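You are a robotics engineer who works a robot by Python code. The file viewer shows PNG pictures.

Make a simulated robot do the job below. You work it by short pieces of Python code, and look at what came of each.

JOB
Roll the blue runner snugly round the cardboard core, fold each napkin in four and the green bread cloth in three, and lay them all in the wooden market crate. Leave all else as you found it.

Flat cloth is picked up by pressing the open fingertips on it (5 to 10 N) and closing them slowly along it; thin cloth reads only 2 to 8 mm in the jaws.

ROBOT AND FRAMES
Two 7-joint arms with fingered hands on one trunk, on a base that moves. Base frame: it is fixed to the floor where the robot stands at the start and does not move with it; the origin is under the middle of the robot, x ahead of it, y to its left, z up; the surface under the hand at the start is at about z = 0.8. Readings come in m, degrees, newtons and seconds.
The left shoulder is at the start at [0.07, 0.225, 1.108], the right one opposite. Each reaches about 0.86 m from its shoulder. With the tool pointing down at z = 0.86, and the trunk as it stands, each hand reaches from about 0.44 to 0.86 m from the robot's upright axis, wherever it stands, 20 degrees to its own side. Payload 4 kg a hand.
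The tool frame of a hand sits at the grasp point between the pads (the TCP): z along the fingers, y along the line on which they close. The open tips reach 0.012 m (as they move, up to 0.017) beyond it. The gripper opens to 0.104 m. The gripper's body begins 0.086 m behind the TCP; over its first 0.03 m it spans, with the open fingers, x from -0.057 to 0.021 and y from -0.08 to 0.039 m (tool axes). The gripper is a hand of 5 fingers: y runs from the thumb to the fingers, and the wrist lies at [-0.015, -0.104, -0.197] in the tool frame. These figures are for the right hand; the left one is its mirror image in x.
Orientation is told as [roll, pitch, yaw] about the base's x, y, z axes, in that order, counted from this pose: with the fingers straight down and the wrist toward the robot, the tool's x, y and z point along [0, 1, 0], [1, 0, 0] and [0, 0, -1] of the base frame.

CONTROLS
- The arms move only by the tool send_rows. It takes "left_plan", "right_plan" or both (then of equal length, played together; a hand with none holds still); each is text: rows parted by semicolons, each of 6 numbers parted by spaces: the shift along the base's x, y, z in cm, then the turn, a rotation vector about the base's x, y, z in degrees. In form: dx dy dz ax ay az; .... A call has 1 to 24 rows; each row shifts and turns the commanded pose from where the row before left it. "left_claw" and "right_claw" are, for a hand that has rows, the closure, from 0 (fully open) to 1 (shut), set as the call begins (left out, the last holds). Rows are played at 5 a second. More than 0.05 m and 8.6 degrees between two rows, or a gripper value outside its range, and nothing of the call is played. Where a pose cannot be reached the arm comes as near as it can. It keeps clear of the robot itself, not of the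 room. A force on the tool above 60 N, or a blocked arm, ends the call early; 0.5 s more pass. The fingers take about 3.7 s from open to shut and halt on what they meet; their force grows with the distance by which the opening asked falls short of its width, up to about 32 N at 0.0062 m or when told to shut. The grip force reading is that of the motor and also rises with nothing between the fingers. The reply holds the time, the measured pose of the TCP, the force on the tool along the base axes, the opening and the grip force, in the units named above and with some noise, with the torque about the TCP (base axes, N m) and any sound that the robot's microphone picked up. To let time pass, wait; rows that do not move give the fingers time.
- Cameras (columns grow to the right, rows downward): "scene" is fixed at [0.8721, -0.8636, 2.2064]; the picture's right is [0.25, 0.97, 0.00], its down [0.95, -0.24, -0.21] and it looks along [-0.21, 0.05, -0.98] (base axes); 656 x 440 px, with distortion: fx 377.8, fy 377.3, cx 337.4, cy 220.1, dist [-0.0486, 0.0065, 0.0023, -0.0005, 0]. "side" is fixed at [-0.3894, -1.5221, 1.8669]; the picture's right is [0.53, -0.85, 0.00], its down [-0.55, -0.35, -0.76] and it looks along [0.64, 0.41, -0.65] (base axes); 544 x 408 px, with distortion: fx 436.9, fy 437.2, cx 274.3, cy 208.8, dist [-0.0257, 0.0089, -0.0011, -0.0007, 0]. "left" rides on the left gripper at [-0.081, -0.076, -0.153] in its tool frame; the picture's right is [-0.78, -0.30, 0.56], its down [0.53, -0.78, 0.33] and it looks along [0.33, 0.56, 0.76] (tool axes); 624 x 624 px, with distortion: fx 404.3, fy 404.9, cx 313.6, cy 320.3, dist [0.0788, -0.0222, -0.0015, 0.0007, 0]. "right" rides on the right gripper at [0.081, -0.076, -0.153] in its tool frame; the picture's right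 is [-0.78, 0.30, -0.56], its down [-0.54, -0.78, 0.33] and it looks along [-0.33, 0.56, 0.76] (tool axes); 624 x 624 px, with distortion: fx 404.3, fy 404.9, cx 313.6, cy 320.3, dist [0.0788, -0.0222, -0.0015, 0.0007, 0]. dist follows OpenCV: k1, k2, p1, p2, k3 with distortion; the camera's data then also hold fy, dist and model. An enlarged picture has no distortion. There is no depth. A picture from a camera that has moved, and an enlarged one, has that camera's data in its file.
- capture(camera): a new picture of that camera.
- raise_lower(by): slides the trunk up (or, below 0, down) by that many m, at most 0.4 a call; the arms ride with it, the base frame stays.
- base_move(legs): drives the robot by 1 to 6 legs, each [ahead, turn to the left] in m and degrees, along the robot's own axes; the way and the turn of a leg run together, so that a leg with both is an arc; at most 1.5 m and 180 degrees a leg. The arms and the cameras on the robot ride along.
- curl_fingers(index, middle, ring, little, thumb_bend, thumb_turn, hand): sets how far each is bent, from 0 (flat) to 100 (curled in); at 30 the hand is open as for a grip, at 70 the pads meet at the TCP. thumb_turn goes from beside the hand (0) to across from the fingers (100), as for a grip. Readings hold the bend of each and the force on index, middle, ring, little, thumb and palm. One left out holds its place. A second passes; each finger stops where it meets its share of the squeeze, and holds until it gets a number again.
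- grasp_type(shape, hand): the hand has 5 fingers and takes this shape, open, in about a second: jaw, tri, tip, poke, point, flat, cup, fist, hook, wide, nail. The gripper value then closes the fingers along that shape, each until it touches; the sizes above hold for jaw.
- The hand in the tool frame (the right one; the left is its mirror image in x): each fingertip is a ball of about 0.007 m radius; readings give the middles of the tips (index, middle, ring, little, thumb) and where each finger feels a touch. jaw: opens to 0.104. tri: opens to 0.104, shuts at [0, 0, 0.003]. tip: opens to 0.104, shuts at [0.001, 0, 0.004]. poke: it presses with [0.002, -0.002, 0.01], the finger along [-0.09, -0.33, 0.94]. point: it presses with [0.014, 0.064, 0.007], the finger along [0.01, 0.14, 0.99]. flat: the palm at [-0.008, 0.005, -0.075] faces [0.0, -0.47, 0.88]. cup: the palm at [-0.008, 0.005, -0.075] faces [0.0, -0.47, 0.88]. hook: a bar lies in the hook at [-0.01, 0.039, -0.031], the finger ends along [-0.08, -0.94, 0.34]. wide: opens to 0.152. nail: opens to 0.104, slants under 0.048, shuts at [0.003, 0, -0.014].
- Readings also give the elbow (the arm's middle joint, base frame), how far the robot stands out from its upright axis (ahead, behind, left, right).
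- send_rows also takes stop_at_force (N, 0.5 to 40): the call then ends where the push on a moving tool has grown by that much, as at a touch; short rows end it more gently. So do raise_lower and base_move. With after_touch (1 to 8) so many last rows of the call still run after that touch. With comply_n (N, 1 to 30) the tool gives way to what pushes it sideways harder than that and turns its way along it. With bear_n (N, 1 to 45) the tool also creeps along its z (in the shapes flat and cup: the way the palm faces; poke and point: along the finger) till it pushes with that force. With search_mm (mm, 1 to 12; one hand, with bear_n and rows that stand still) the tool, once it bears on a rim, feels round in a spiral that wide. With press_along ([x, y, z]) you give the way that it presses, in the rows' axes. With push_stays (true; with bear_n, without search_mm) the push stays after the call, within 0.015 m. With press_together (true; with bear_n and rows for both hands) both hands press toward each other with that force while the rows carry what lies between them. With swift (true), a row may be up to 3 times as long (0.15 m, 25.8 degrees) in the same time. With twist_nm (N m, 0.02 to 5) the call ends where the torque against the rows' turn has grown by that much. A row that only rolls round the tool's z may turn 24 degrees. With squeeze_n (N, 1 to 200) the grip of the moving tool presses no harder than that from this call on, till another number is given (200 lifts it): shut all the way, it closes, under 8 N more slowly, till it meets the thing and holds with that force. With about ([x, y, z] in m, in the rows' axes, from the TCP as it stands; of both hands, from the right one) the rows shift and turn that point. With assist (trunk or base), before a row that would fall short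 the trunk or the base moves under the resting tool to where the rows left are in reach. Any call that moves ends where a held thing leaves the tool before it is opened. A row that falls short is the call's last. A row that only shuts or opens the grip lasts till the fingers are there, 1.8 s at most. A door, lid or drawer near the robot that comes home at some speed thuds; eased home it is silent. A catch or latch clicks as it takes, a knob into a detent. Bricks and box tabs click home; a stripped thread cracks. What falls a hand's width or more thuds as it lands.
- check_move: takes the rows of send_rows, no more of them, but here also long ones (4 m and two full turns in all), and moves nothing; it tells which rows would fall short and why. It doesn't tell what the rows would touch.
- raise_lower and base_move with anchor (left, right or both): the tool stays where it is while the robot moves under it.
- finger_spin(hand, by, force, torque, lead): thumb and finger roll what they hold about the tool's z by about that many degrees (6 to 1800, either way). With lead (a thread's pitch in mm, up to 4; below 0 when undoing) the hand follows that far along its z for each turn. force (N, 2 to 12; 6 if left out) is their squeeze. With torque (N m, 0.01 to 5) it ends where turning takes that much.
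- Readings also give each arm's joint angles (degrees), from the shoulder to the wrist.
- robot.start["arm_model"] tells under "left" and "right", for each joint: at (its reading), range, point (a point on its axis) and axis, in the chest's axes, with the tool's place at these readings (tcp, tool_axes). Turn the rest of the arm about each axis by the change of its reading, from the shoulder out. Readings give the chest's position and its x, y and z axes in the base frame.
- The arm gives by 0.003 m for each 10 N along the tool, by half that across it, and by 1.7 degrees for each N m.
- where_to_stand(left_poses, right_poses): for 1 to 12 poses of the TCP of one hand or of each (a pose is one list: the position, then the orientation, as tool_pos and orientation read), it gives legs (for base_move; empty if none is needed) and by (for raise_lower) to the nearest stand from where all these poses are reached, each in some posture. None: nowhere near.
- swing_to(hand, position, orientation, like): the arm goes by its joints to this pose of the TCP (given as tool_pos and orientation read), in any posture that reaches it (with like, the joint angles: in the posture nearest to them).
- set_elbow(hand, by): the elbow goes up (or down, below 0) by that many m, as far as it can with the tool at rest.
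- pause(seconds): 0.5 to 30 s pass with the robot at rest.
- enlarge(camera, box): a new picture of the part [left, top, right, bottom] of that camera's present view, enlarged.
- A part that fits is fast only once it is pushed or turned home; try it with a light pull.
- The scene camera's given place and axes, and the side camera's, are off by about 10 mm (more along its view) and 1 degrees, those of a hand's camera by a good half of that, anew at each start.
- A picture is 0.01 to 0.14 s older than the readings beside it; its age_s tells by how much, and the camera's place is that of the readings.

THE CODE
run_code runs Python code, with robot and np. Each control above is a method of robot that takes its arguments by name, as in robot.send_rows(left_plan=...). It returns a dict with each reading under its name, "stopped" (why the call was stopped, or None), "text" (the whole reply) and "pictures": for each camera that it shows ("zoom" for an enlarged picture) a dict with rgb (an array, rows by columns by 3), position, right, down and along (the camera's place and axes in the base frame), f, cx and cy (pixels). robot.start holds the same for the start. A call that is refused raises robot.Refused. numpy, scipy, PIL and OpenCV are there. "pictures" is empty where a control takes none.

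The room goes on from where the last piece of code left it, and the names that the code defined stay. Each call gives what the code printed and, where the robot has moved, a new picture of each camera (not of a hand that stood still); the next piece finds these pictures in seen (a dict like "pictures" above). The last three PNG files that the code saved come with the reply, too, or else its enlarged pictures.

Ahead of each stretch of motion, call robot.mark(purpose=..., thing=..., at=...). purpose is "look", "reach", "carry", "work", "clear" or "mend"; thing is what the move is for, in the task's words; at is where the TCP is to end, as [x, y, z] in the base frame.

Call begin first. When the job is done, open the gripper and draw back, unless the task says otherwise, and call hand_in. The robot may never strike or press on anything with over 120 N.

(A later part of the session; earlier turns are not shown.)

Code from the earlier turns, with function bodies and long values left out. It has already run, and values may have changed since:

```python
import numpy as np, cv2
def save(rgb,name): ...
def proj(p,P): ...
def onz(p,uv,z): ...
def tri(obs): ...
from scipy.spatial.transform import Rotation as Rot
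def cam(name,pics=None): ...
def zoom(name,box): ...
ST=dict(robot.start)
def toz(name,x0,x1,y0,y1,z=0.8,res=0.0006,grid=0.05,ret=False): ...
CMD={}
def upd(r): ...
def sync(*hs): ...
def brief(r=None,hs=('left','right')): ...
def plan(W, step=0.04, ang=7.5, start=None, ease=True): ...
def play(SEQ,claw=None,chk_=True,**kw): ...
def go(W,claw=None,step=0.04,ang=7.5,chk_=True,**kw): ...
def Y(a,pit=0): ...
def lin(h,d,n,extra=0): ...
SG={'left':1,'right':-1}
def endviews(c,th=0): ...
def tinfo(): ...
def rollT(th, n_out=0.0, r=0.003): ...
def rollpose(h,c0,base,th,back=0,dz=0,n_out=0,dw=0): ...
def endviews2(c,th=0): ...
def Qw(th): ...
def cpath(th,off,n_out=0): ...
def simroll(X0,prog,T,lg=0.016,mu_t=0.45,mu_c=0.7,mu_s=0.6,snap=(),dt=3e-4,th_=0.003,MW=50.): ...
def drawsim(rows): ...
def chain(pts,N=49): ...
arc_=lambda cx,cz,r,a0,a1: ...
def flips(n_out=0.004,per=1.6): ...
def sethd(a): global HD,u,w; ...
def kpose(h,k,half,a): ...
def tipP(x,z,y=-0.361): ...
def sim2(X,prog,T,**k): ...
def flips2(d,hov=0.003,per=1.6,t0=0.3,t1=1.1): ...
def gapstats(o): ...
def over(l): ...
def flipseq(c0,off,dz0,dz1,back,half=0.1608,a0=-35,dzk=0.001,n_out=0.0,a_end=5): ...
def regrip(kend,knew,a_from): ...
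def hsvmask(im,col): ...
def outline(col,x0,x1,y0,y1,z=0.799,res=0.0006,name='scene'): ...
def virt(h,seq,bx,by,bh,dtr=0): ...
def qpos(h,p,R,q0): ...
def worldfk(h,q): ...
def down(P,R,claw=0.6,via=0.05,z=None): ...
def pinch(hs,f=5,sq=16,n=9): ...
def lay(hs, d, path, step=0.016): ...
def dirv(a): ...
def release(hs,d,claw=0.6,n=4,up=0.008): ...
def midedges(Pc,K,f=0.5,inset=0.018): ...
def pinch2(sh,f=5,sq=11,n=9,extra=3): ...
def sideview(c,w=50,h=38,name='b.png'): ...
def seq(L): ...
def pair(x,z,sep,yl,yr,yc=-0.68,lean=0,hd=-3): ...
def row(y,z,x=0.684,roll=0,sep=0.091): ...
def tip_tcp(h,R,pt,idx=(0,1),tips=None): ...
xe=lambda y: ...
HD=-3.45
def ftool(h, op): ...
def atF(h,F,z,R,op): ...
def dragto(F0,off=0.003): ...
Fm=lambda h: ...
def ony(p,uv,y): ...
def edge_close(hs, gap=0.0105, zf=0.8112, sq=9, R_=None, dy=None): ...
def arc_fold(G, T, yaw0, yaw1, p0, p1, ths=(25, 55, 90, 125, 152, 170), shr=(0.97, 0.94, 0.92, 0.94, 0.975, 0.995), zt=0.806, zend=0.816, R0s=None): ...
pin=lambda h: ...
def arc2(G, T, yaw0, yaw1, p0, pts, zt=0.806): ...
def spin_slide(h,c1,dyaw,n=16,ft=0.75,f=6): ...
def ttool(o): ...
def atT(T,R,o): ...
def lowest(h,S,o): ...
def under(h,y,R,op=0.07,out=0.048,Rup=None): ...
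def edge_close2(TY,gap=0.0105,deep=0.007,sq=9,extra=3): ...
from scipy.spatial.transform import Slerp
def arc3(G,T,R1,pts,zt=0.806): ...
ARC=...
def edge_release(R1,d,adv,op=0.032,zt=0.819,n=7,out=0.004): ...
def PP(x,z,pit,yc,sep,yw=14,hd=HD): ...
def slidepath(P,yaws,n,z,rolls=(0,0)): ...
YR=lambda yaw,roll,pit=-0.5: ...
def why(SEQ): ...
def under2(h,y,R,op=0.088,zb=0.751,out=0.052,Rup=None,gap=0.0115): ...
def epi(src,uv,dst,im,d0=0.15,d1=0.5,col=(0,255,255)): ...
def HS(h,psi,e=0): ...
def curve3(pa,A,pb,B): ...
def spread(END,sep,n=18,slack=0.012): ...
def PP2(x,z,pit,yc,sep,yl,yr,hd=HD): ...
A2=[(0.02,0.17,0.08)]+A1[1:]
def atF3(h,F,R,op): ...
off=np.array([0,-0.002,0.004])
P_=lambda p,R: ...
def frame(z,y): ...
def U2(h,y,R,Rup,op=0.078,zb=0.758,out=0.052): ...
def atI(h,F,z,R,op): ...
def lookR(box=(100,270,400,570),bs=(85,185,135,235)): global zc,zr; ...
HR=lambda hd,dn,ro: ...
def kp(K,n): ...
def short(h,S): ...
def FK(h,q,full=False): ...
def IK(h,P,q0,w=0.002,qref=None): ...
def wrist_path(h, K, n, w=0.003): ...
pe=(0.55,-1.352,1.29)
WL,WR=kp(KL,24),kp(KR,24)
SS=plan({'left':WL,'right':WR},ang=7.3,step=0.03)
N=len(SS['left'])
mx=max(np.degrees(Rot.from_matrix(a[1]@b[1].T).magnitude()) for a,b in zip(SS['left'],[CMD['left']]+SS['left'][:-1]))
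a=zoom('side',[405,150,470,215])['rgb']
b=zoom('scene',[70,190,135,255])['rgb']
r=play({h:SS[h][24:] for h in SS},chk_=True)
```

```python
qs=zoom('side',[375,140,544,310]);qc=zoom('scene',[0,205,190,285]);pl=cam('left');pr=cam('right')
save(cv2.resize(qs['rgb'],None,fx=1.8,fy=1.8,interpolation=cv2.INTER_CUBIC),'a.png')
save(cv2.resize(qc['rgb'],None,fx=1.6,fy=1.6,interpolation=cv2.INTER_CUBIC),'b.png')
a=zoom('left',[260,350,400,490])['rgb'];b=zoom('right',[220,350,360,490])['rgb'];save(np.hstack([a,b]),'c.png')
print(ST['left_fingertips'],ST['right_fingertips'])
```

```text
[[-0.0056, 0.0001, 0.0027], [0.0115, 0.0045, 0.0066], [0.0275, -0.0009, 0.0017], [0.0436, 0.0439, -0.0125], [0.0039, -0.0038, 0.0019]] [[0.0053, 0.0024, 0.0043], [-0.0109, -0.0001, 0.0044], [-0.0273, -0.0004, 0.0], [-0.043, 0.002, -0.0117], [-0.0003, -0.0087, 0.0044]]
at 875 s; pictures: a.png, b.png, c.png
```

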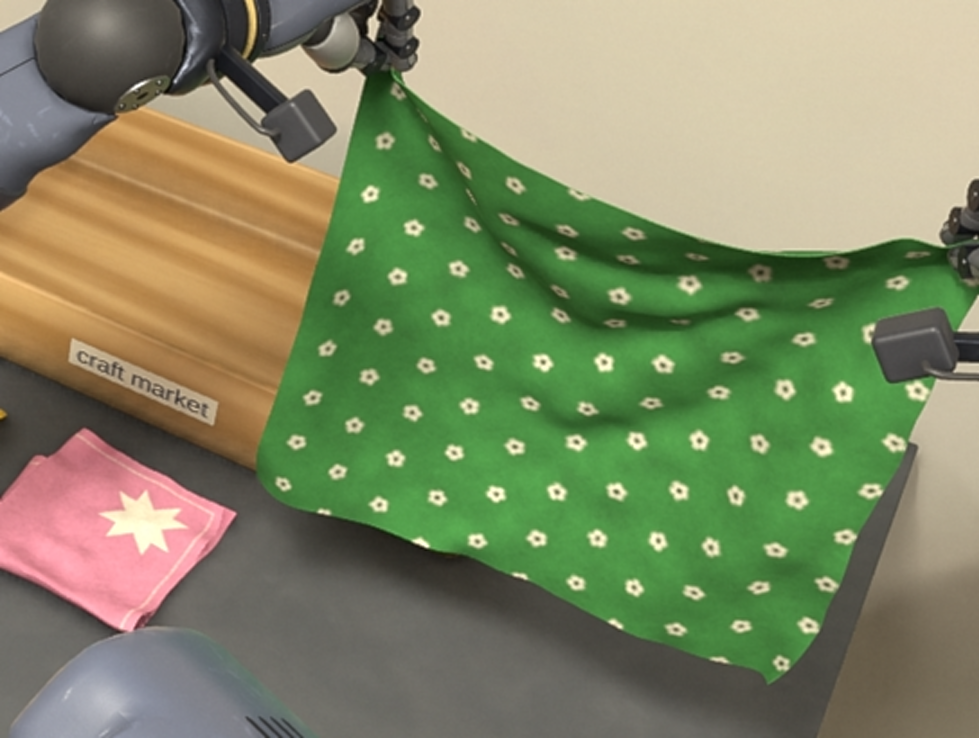

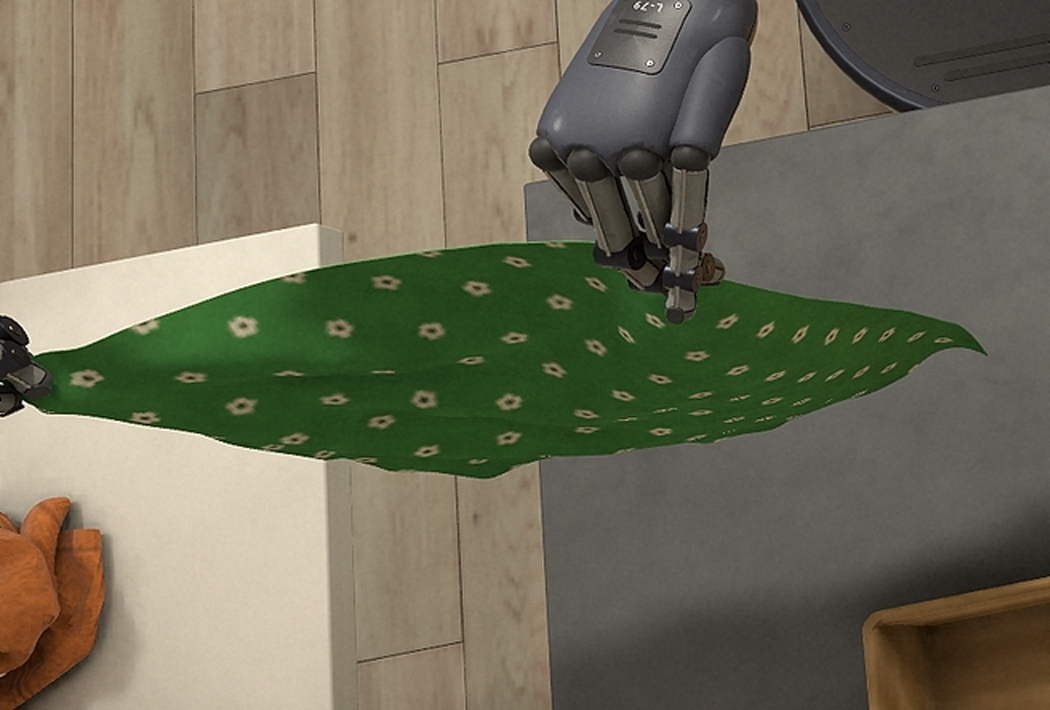

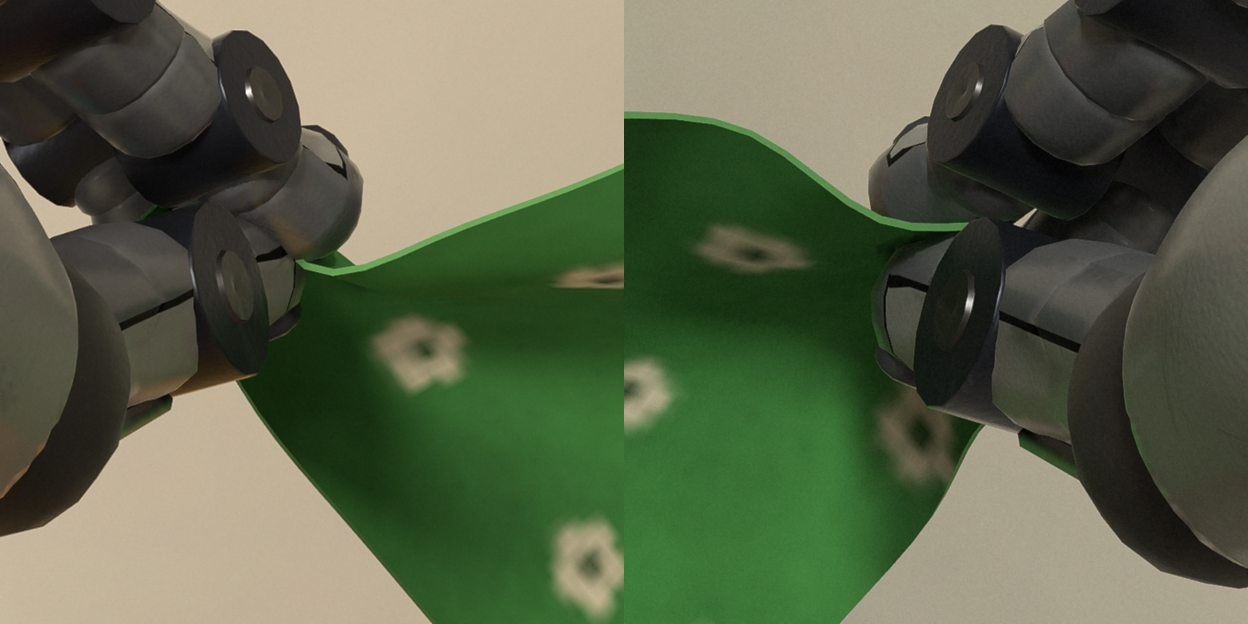

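```python
S_=lambda u:np.array(u)/1.8;C_=lambda u:np.array(u)/1.6
print('BL',tri([(qs,S_([260,470])),(qc,C_([965,328]))]))
print('BL flower',tri([(qs,S_([283,484])),(qc,C_([943,340]))]))
for a,b in (([297,441],[915,337]),([312,397],[887,335]),([327,348],[859,335]),([341,297],[829,335]),([356,245],[798,333]),([370,193],[766,330]),([385,140],[728,322])):
    X,e=tri([(qs,S_(a)),(qc,C_(b))]);print(a,b,X.round(3),round(e[0],4))
T=curve3(qs,S_([[420,97],[470,135],[520,165],[600,205],[700,240],[770,252],[850,250],[905,238],[945,245]]),qc,C_([[620,245],[560,240],[480,243],[400,255],[300,270],[200,300],[100,343],[40,355]]));print(T.round(3))
for x in (0.50,0.53,0.56):
    a=onz(qs,S_([770,685]),0.7)[0];c=np.array(qs['position']);P=c+(a-c)*(x-c[0])/(a[0]-c[0]);print('BR',P.round(3),proj(qc,P)*1.6)
print(pin('left'),pin('right'))
```

```text
BL (array([ 0.5248, -1.3364,  0.9589]), [0.0011812839885262695, 0.0011812839885265397])
BL flower (array([ 0.5271, -1.3533,  0.9527]), [0.0007557903675042223, 0.000755790367504145])
[297, 441] [915, 337] [ 0.531 -1.355  0.991] 0.0005
[312, 397] [887, 335] [ 0.536 -1.356  1.028] 0.0005
[327, 348] [859, 335] [ 0.543 -1.356  1.066] 0.0006
[341, 297] [829, 335] [ 0.549 -1.356  1.104] 0.0003
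[356, 245] [798, 333] [ 0.555 -1.356  1.142] 0.0006
[370, 193] [766, 330] [ 0.56  -1.355  1.178] 0.0007
[385, 140] [728, 322] [ 0.563 -1.355  1.216] 0.0008
[[ 0.528 -1.375  1.275  0.   ]
 [ 0.516 -1.408  1.269  0.   ]
 [ 0.508 -1.438  1.265  0.   ]
 [ 0.501 -1.483  1.26   0.   ]
 [ 0.497 -1.534  1.261  0.   ]
 [ 0.5   -1.566  1.265  0.   ]
 [ 0.51  -1.6    1.274  0.   ]
 [ 0.517 -1.62   1.285  0.   ]
 [ 0.517 -1.636  1.288  0.002]]
BR [ 0.5   -1.66   0.976] [[434.2092 417.4644]]
BR [ 0.53  -1.665  0.946] [[464.2164 470.3229]]
BR [ 0.56  -1.669  0.916] [[493.1702 521.3257]]
[ 0.5485 -1.3503  1.2883] [ 0.5324 -1.6457  1.2914]
at 875 s; pictures: none, as the robot has not moved
```

```python
print(ST['right_elbow'] if 'right_elbow' in ST else [(k,ST[k]) for k in ST if 'elbow' in k])
ycg=lambda x:-1.492-0.0602*(x-0.40)
LAY=[(0.548,1.19),(0.518,1.13),(0.434,1.022),(0.32,0.92),(0.242,0.86),(0.197,0.828)]
def layg(yl,yr,sep=0.314): return seq([PP2(x,z,-43,ycg(x),sep,yl,yr) for x,z in LAY])
for bx in (-0.25,-0.29,-0.33):
  for yl in (20,28):
    W=layg(yl,20);out=[]
    for h in SG:
        s=[CMD[h]]+W[h]
        G=W[h][-1][0];Re=Y(HD-SG[h]*(yl if h=='left' else 14),16);sl=Slerp([0,1],Rot.from_matrix([W[h][-1][1],Re]))
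        s+=[(np.r_[(G+dirv(HD)*0.2*f)[:2],k if k>0.79 and k<0.86 and f>0.9 else 0.806+0.1*k],sl(t).as_matrix()) for f,k,t in A2]
        out.append(virt(h,s,bx,-1.465+0.063*(-0.121-bx),-3.6))
    print(bx,yl,out)
```

```text
[0.053, -1.854, 1.385]
-0.25 20 ['row 7, 8 (row 7: joint 5, 7 at its end (1 is at the shoulder); short by 0.028 m ', 'ok']
-0.25 28 ['row 2 (row 2: joint 7 at its end (1 is at the shoulder); short by 0.031 m and 2.', 'ok']
-0.29 20 ['row 1, 2 (row 1: joint 7 at its end (1 is at the shoulder); short by 0.025 m and', 'ok']
-0.29 28 ['row 1, 2, 3, 14, 15 (row 1: joint 7 at its end (1 is at the shoulder); short by ', 'ok']
-0.33 20 ['row 1, 2, 3, 14, 15 (row 1: joint 7 at its end (1 is at the shoulder); short by ', 'row 1, 2, 9, 10, 11, 12, 13, 14, 15 (row 1: the arm is stretched; short by 0.02 ']
-0.33 28 ['row 1, 2, 3, 4, 13, 14, 15 (row 1: joint 7 at its end (1 is at the shoulder); sh', 'row 1, 2, 9, 10, 11, 12, 13, 14, 15 (row 1: the arm is stretched; short by 0.02 ']
at 875 s; pictures: scene, side
```

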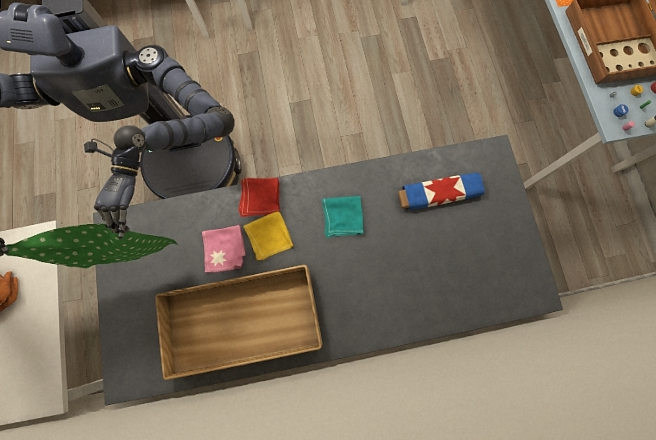

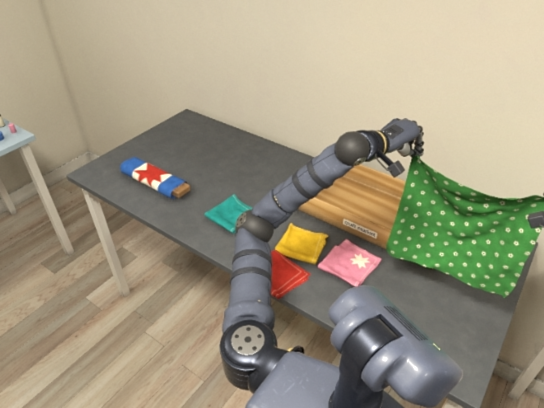

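```python
LAY=[(0.615,1.235,18),(0.628,1.185,18),(0.602,1.13,19),(0.52,1.022,22),(0.412,0.92,26),(0.352,0.866,29)]
W=seq([PP2(x,z,-43,ycg(x),0.314,yl,20) for x,z,yl in LAY])
S=plan(W,step=0.025);print(len(S['left']),why({h:S[h][::2]+[S[h][-1]] for h in S}))
```

```text
25 ok
at 875 s; pictures: scene, side
```

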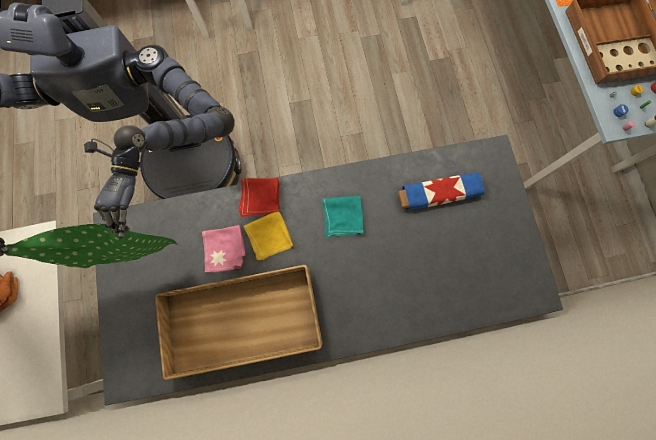

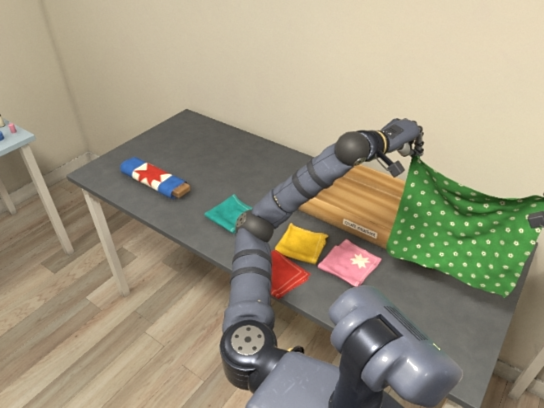

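```python
W=seq([PP2(x,z,-43,ycg(x),0.310,yl,20) for x,z,yl in LAY])
S=plan(W,step=0.0265);print(len(S['left']))
robot.mark(purpose='work',thing='green bread cloth',at=W['left'][-1][0].tolist())
r=play(S);brief(r);print(ST['left_joint angles'],ST['right_joint angles'])
save(toz('scene',0.22,0.72,-1.75,-1.25,res=0.0007),'a.png')
```

```text
23
l pos [0.3589, -1.3315, 0.8681] ori [0.0, -42.4, -32.0] F [1.6, -2.2, 1.3] open 0.0 grip 8.9 ff [0.0, 0.0, 0.0, 0.0, 0.1, 0.0]
r pos [0.3415, -1.6446, 0.8716] ori [0.4, -43.1, 16.3] F [-1.7, 0.2, 1.7] open 0.0 grip 8.9 ff [0.0, 0.1, 0.0, 0.1, 0.0, 0.1]
   left joints allow a turn about the tool's z of : [30.0, -20.0]
   right joints allow a turn about the tool's z of : [80.0, -300.0]
[-10.1, 47.0, -14.1, 133.7, -164.7, 25.5, -153.4] [67.2, 65.6, -109.0, 136.7, -37.1, -57.4, 106.1]
at 881 s; pictures: scene, right, left, side, a.png
```

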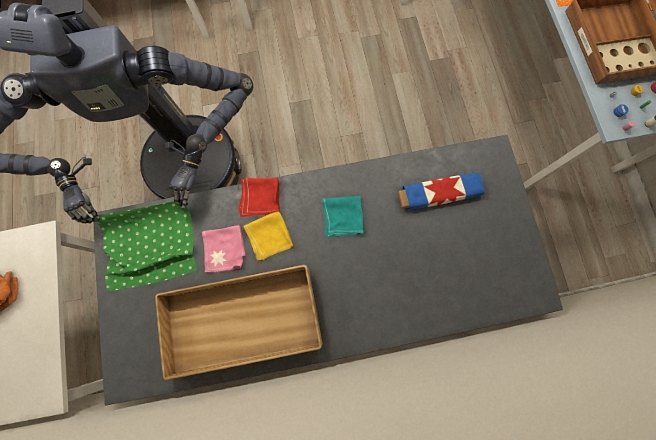

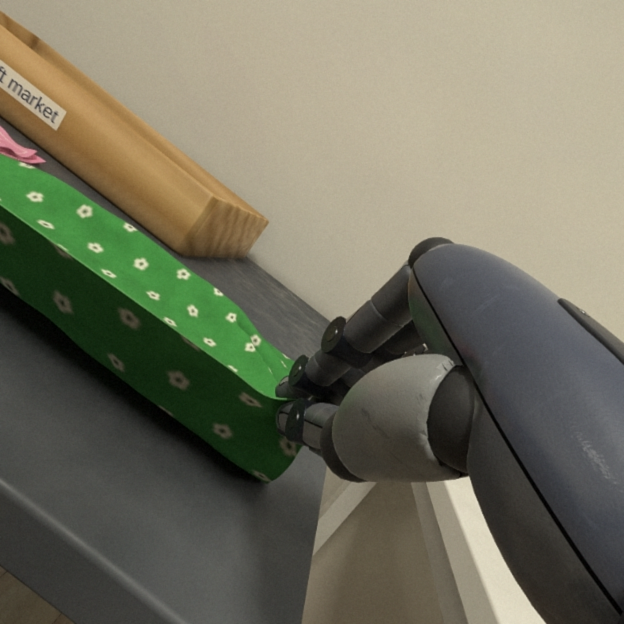

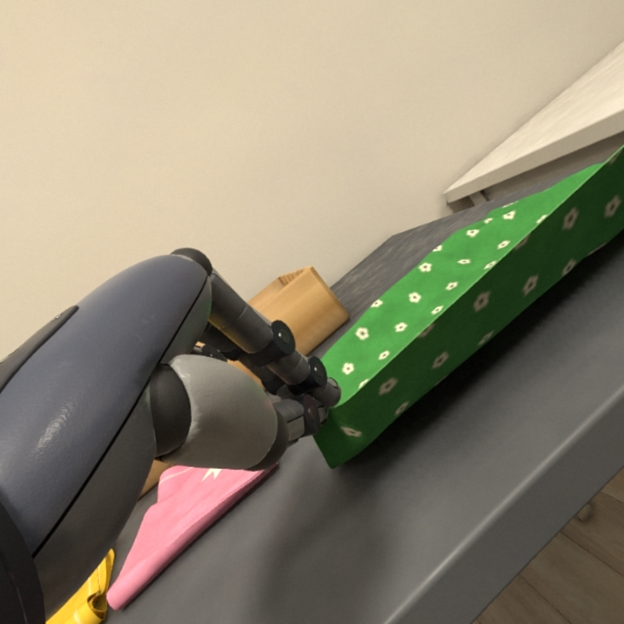

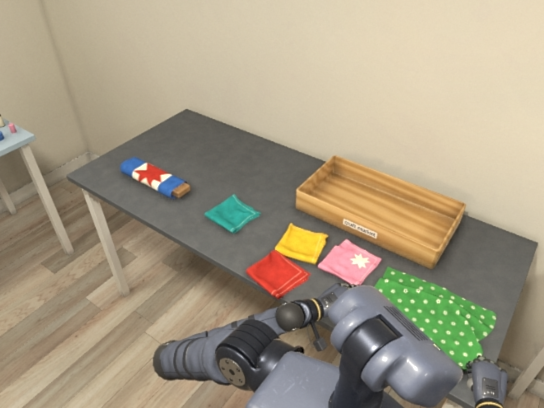

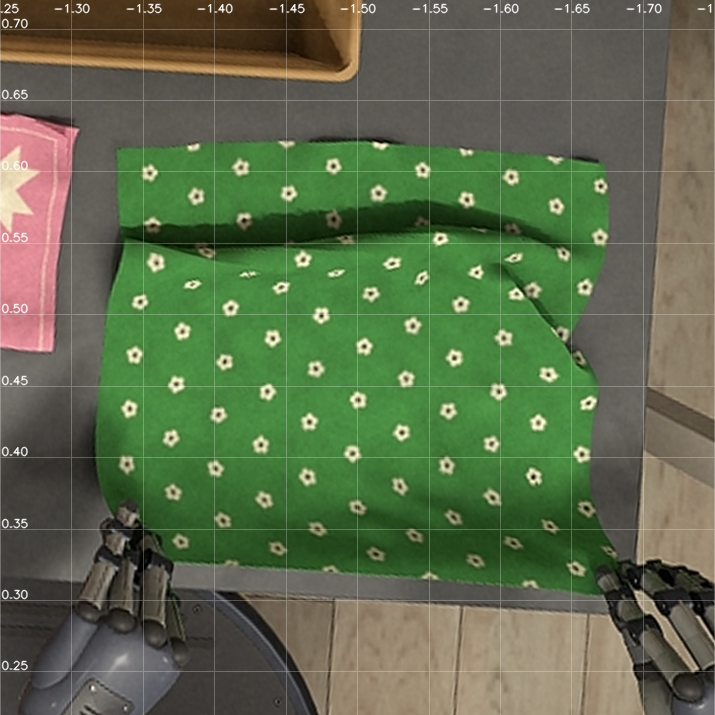

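```python
robot.mark(purpose='work',thing='green bread cloth',at=[0.209,-1.322,0.868])
r=upd(robot.base_move(legs=[[-0.15,0]]));sync();brief(r);print(ST['robot x, y, heading'],pin('left'),pin('right'))
save(toz('scene',0.15,0.65,-1.75,-1.25,res=0.0007),'a.png')
```

```text
l pos [0.2103, -1.3223, 0.8689] ori [0.0, -42.5, -32.0] F [0.0, -2.1, 1.6] open 0.0 grip 9.0 ff [0.1, 0.0, 0.0, 0.0, 0.1, 0.0]
r pos [0.1927, -1.6352, 0.8723] ori [0.4, -43.1, 16.3] F [0.1, 0.2, 1.7] open 0.0 grip 9.6 ff [0.0, 0.0, 0.0, 0.1, 0.0, 0.1]
[-0.2692, -1.4564, -3.5] [ 0.2113 -1.323   0.8646] [ 0.1939 -1.6348  0.868 ]
at 882 s; pictures: scene, right, left, side, a.png
```

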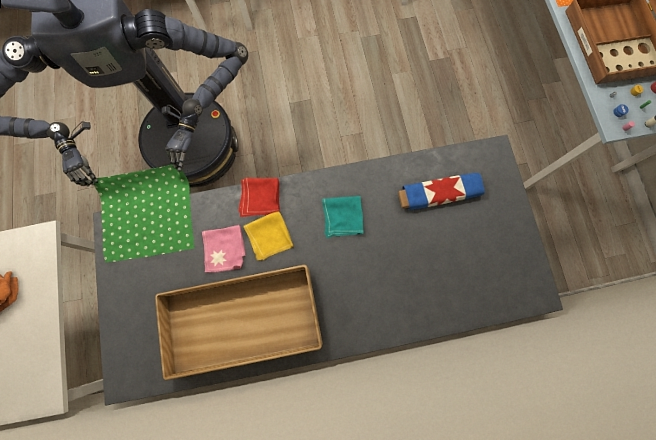

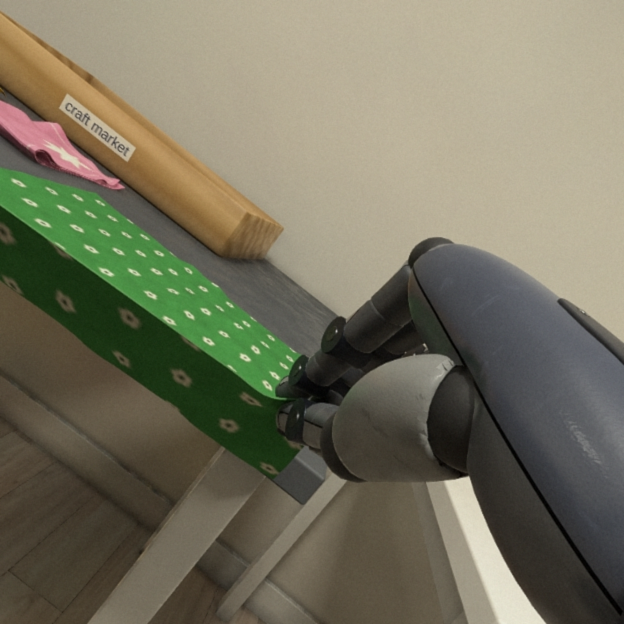

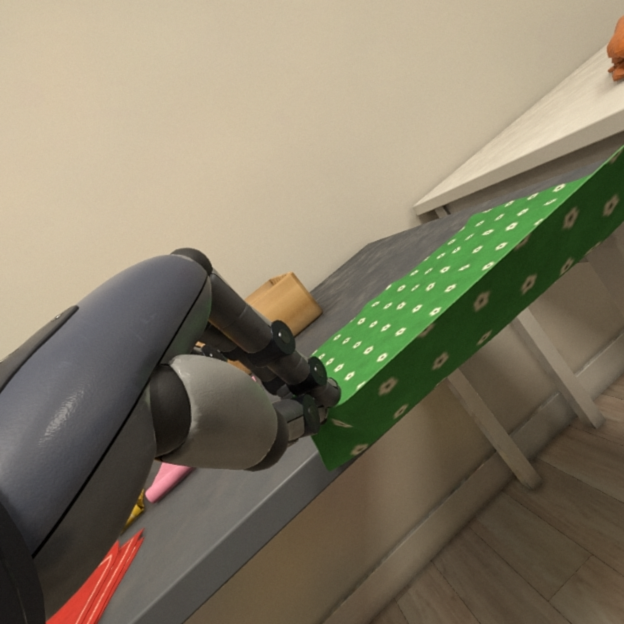

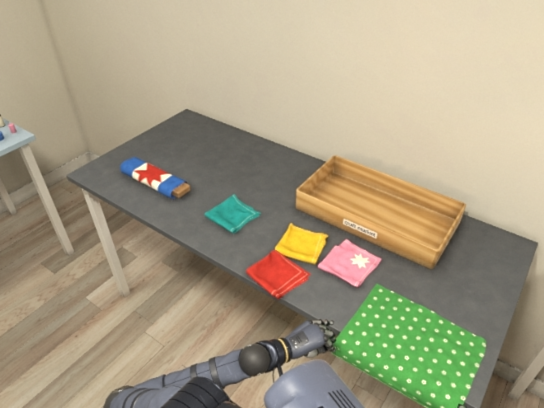

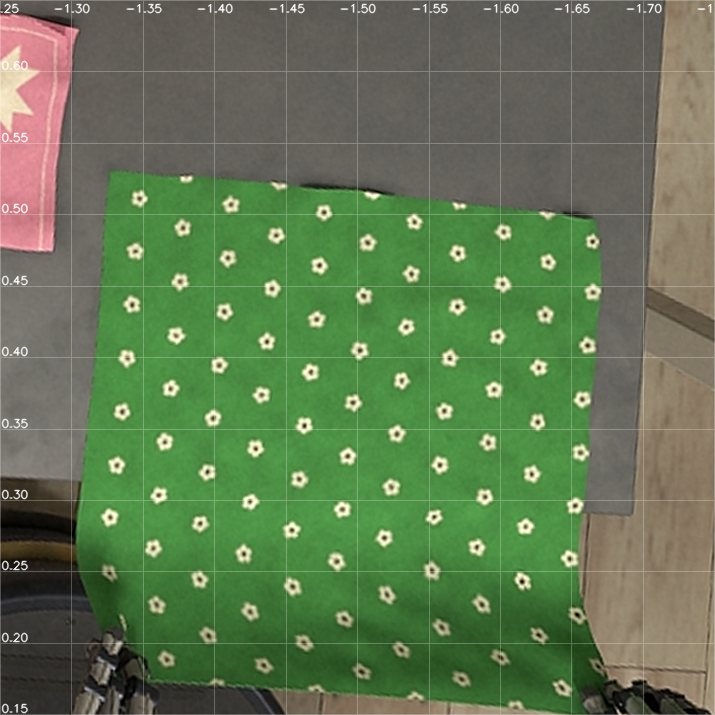

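```python
hg=-5.3;dg=dirv(hg);eg=dirv(hg+90)
FL=np.array([0.530,-1.327,0.8]);FR=np.array([0.497,-1.667,0.8])
T={'left':FL-dg*0.141-eg*0.014,'right':FR-dg*0.152+eg*0.017}
G={'left':FL-dg*0.342-eg*0.014,'right':FR-dg*0.330+eg*0.017}
print(T,G,pin('left'),pin('right'))
R1={'left':Y(hg-15,16),'right':Y(hg+13,16)}
A3=[(0.22,0.68,0.4),(0.36,0.86,0.65),(0.52,0.93,0.79),(0.69,0.84,0.87),(0.86,0.52,0.95),(0.965,0.836,1),(1.0,0.818,1)]
W=arc3(G,T,R1,A3)
for h in W: print([(p+R@off).round(3).tolist() for p,R in W[h]])
S=plan(W,step=0.02,ang=7);print(len(S['left']),why(S))
```

```text
{'left': array([ 0.3883, -1.3279,  0.8   ]), 'right': array([ 0.3472, -1.636 ,  0.8   ])} {'left': array([ 0.1882, -1.3093,  0.8   ]), 'right': array([ 0.17  , -1.6196,  0.8   ])} [ 0.2113 -1.323   0.8646] [ 0.1939 -1.6348  0.868 ]
[[0.232, -1.313, 0.874], [0.26, -1.316, 0.892], [0.292, -1.319, 0.899], [0.326, -1.322, 0.89], [0.36, -1.325, 0.858], [0.381, -1.327, 0.836], [0.388, -1.328, 0.818]]
[[0.209, -1.623, 0.867], [0.234, -1.626, 0.883], [0.262, -1.628, 0.889], [0.292, -1.631, 0.881], [0.322, -1.634, 0.852], [0.341, -1.635, 0.836], [0.347, -1.636, 0.818]]
15 ok
at 882 s; pictures: scene, side
```

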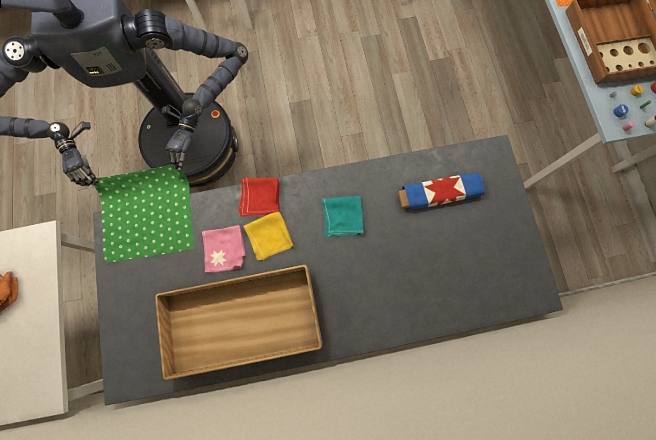

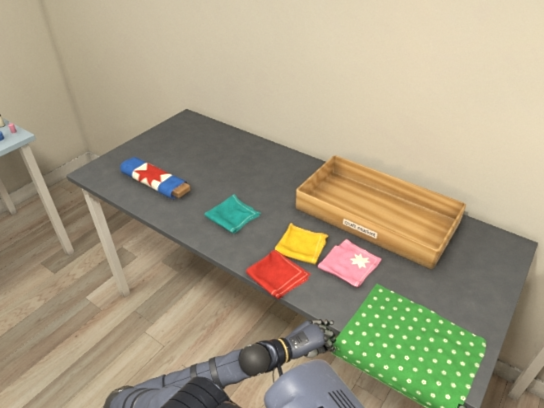

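```python
T={'left':np.array([0.388,-1.339,0.8]),'right':np.array([0.348,-1.647,0.8])}
G={'left':np.array([0.188,-1.321,0.8]),'right':np.array([0.170,-1.632,0.8])}
W=arc3(G,T,R1,A3);S=plan(W,step=0.02,ang=7)
robot.mark(purpose='work',thing='green bread cloth',at=W['left'][-1][0].tolist())
r=play(S);brief(r);print(pin('left'),pin('right'))
save(toz('scene',0.18,0.60,-1.75,-1.25,res=0.0006),'a.png')
```

```text
l pos [0.392, -1.3404, 0.8213] ori [0.2, 16.1, -20.4] F [0.4, 0.6, -2.2] open 0.0 grip 8.7 ff [0.1, 0.0, 0.0, 0.0, 0.0, 0.0]
r pos [0.352, -1.6466, 0.8207] ori [0.0, 16.1, 7.7] F [1.1, -1.0, 1.5] open 0.0 grip 9.6 ff [0.1, 0.0, 0.0, 0.0, 0.0, 0.1]
   left joints allow a turn about the tool's z of : [10.0, -90.0]
   right joints allow a turn about the tool's z of : [100.0, -70.0]
[ 0.3892 -1.3393  0.818 ] [ 0.349  -1.647   0.8174]
at 886 s; pictures: scene, right, left, side, a.png
```

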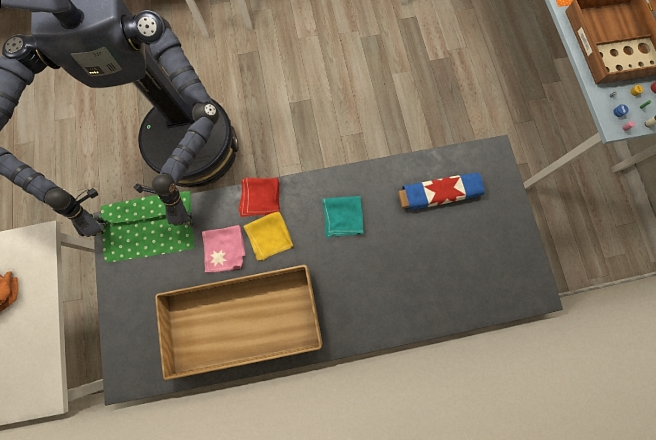

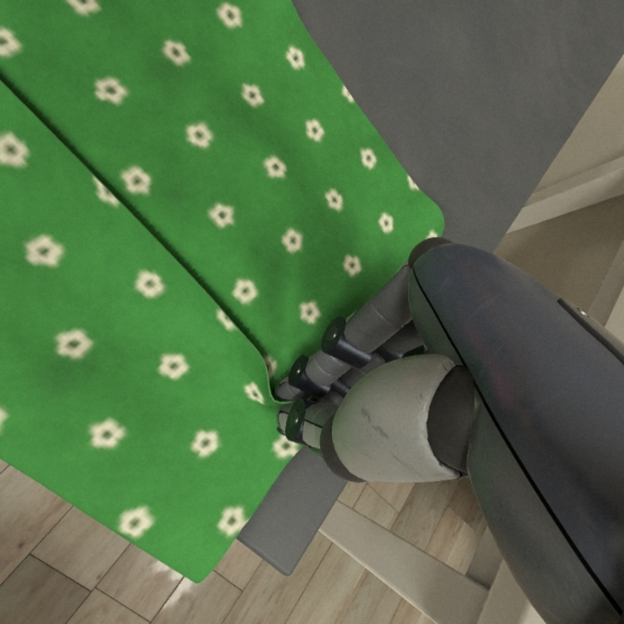

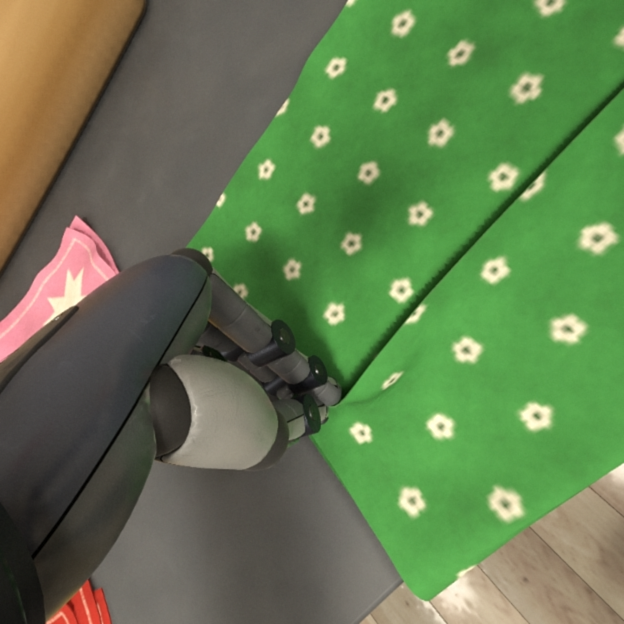

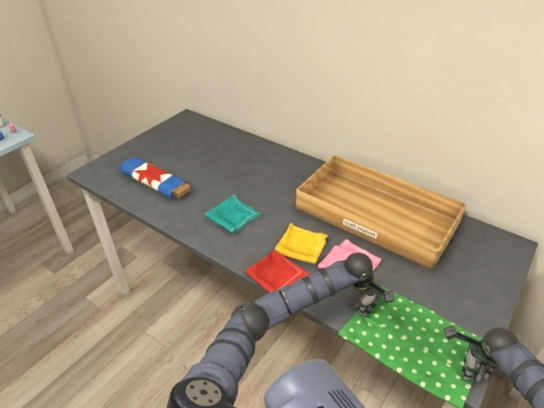

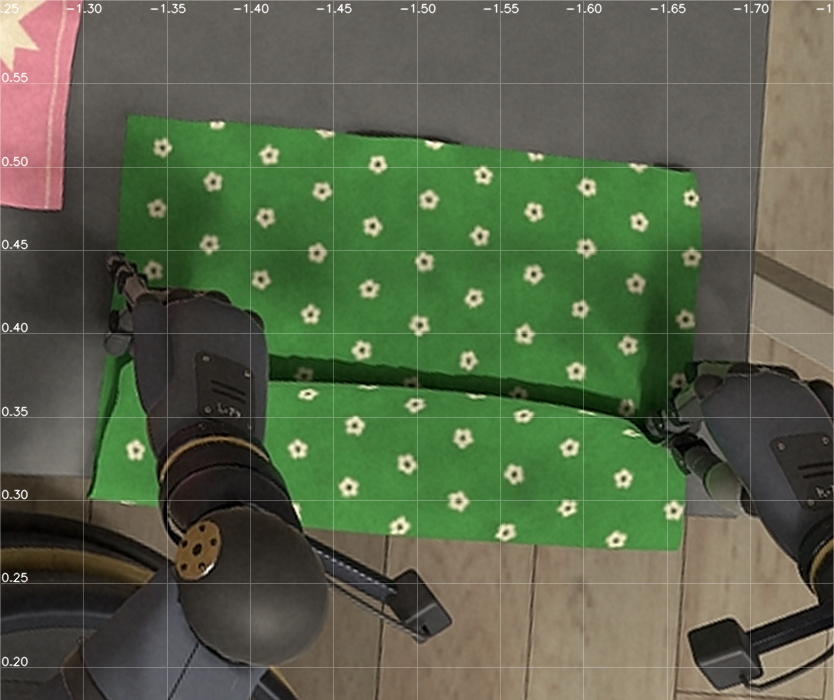

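```python
robot.mark(purpose='clear',thing='green bread cloth',at=[0.33,-1.335,0.87])
r=edge_release({'left':Y(hg-15,2),'right':Y(hg+13,2)},dg,{'left':0.018,'right':0.025},op=0.034,zt=0.8175);brief(r)
W={h:[(CMD[h][0]+[0.002,0,0.022],CMD[h][1]),(CMD[h][0]+[-0.05,SG[h]*0.002,0.05],Y(hg-SG[h]*15,-14))] for h in SG}
r=go(W,claw=1-0.078/0.103,step=0.025);brief(r)
save(toz('scene',0.18,0.60,-1.75,-1.25,res=0.0006),'a.png')
save(toz('side',0.18,0.60,-1.75,-1.25,res=0.0006),'b.png')
```

```text
l pos [0.4258, -1.3439, 0.82] ori [-0.1, 2.0, -20.5] F [1.6, 0.3, -0.4] open 0.0327 grip 0.1 ff [0.0, 0.0, 0.0, 0.0, 0.0, 0.0]
r pos [0.3924, -1.6502, 0.8196] ori [-0.1, 2.2, 7.9] F [0.4, -0.7, -0.2] open 0.0323 grip 0.0 ff [0.0, 0.1, 0.0, 0.0, 0.1, 0.0]
   left joints allow a turn about the tool's z of : [10.0, -100.0]
   right joints allow a turn about the tool's z of : [100.0, -80.0]
l pos [0.3762, -1.3419, 0.8699] ori [0.1, -14.0, -20.1] F [-0.3, -0.9, 0.1] open 0.0818 grip 0.0 ff [0.0, 0.0, 0.0, 0.0, 0.0, 0.0]
r pos [0.3426, -1.6532, 0.8696] ori [0.0, -14.2, 9.9] F [-0.1, -0.7, 0.4] open 0.0812 grip 0.0 ff [0.0, 0.0, 0.0, 0.1, 0.1, 0.0]
   left joints allow a turn about the tool's z of : [20.0, -330.0]
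   right joints allow a turn about the tool's z of : [140.0, -30.0]
at 890 s; pictures: scene, right, left, side, a.png, b.png
```

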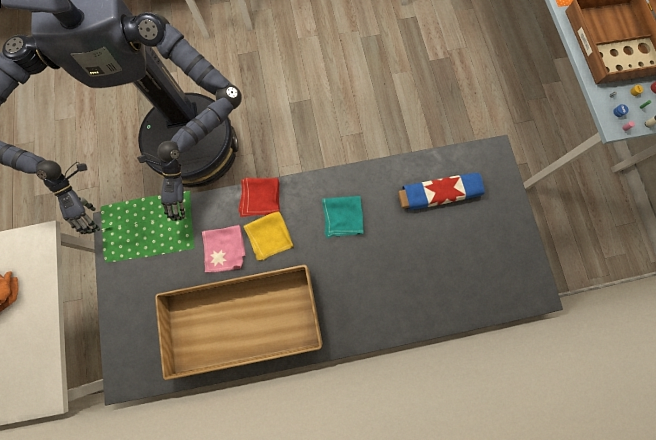

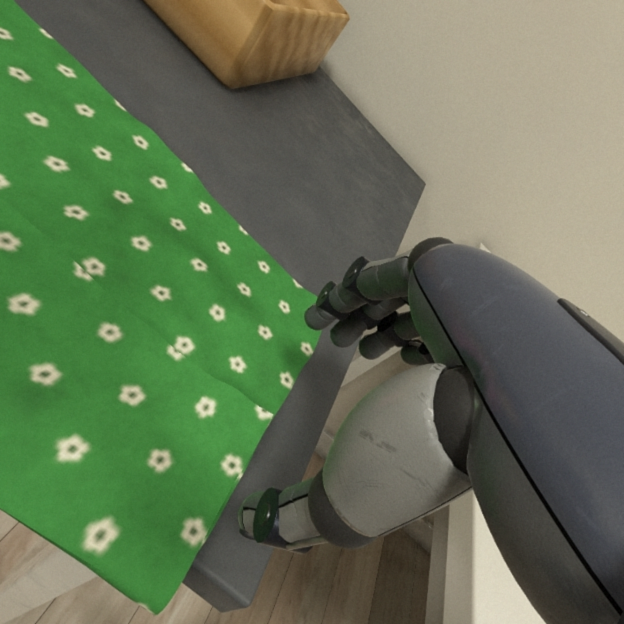

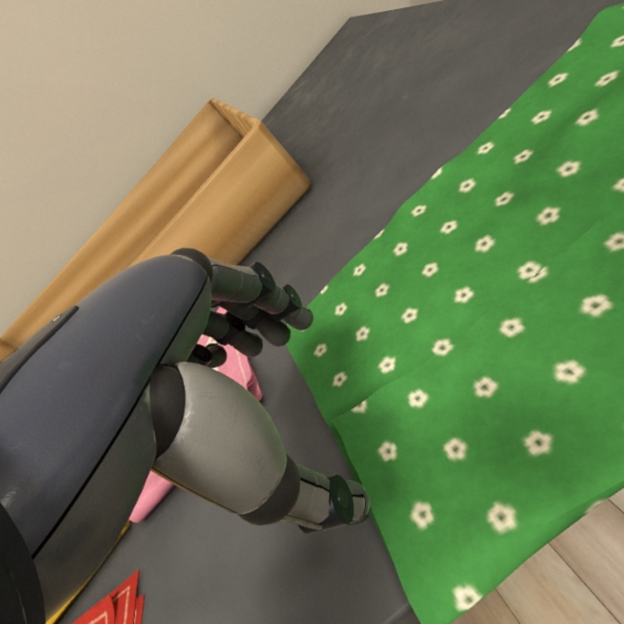

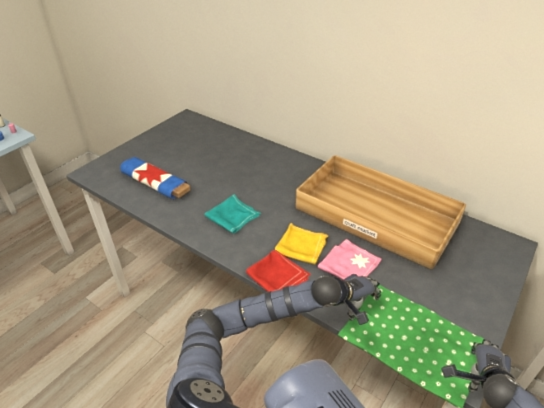

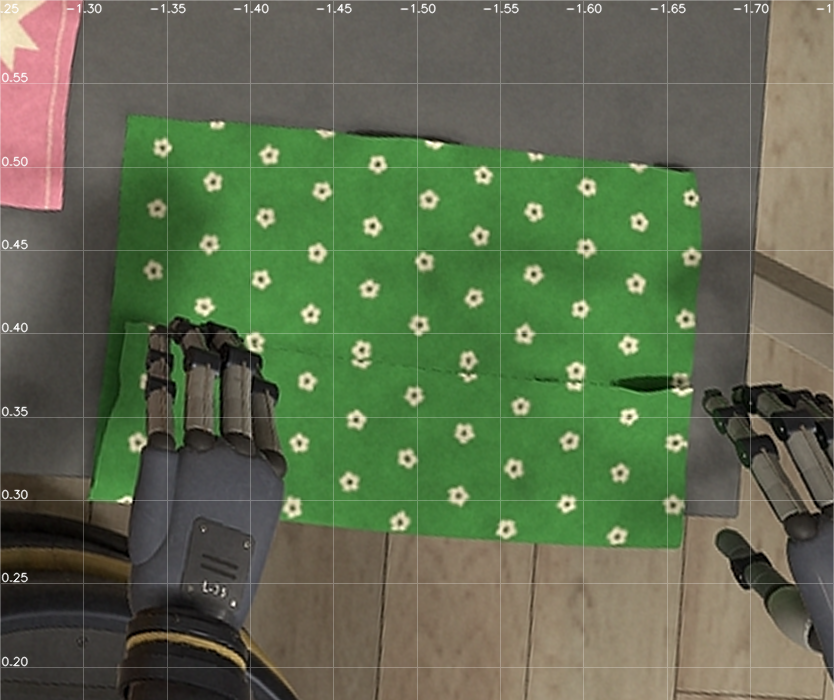

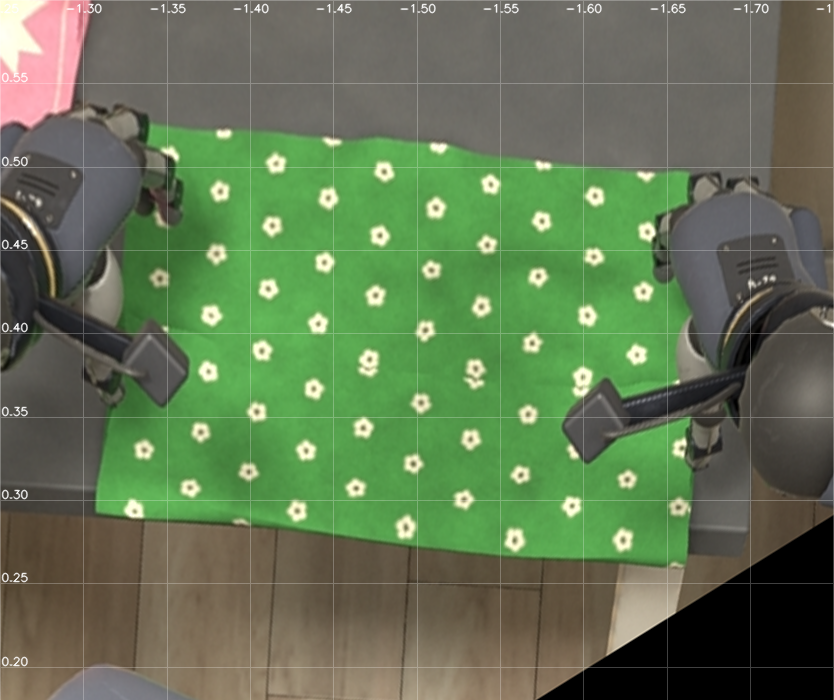

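```python
TY={'left':-1.340,'right':-1.630}
RG={'left':Y(hg-18,-43),'right':Y(hg+14,-43)}
W={h:under2(h,TY[h],RG[h],op=0.08,zb=0.755,Rup=Y(hg-SG[h]*15,-32),out=0.056) for h in SG}
S=plan(W,step=0.028);print(len(S['left']),why(S))
for h in SG: print([(q+Rq@ttool(0.08)).round(3).tolist() for q,Rq in S[h]])
# whole way incl. second arc
for yl in (10,15,22):
  for h in SG:
    Tt=np.array([0.515,-1.36,0]) if h=='left' else np.array([0.48,-1.645,0]);Gg=np.array([xe(TY[h]),TY[h],0]);Re=Y(hg-SG[h]*yl,16);sl=Slerp([0,1],Rot.from_matrix([RG[h],Re]))
    s=W[h]+[P_(np.r_[(Gg+(Tt-Gg)*f)[:2],k if 0.79<k<0.86 and f>0.9 else 0.806+0.108*k],sl(t).as_matrix()) for f,k,t in ARC]+[(Tt+[0.04,0,0.82],Y(hg-SG[h]*yl,2))]
    print(yl,h,short(h,s))
```

```text
9 ['left hand would fall short: row 4, 5 (row 4: joint 5 at its end (1 is at the shoulder); short by 0.02 m and 6.0 degrees; another posture of the arm reaches the last pose; with assist the robot looks f']
[[0.32, -1.326, 0.853], [0.297, -1.328, 0.847], [0.275, -1.33, 0.837], [0.259, -1.332, 0.823], [0.255, -1.333, 0.805], [0.253, -1.335, 0.78], [0.263, -1.337, 0.758], [0.287, -1.34, 0.755], [0.3, -1.34, 0.755]]
[[0.288, -1.657, 0.853], [0.271, -1.65, 0.847], [0.254, -1.643, 0.837], [0.242, -1.638, 0.823], [0.237, -1.637, 0.805], [0.236, -1.635, 0.78], [0.246, -1.633, 0.758], [0.27, -1.63, 0.755], [0.282, -1.63, 0.755]]
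10 left row 1, 2, 3, 10, 11, 12, 13 (row 1: joint 5, 7 at its end (1 is at the shoulder); short by 0.018 m and 4.0 degrees; no clear posture reaches the last 
10 right row 11, 12, 13 (row 11: the arm is stretched; short by 0.007 m and 1.0 degrees; the last pose is in reach with the trunk moved by -0.05 m; with assist
15 left row 1, 2, 3, 10, 11, 12, 13 (row 1: joint 5, 7 at its end (1 is at the shoulder); short by 0.018 m and 4.0 degrees; no clear posture reaches the last 
15 right row 11, 12, 13 (row 11: the arm is stretched; short by 0.009 m and 1.0 degrees; the last pose is in reach with the trunk moved by -0.05 m; with assist
22 left row 1, 2, 3, 10, 11, 12, 13 (row 1: joint 5, 7 at its end (1 is at the shoulder); short by 0.018 m and 4.0 degrees; no clear posture reaches the last 
22 right row 11, 12, 13 (row 11: the arm is stretched; short by 0.011 m and 1.0 degrees; no clear posture reaches the last pose from here; it does with the bas
at 890 s; pictures: scene, side
```

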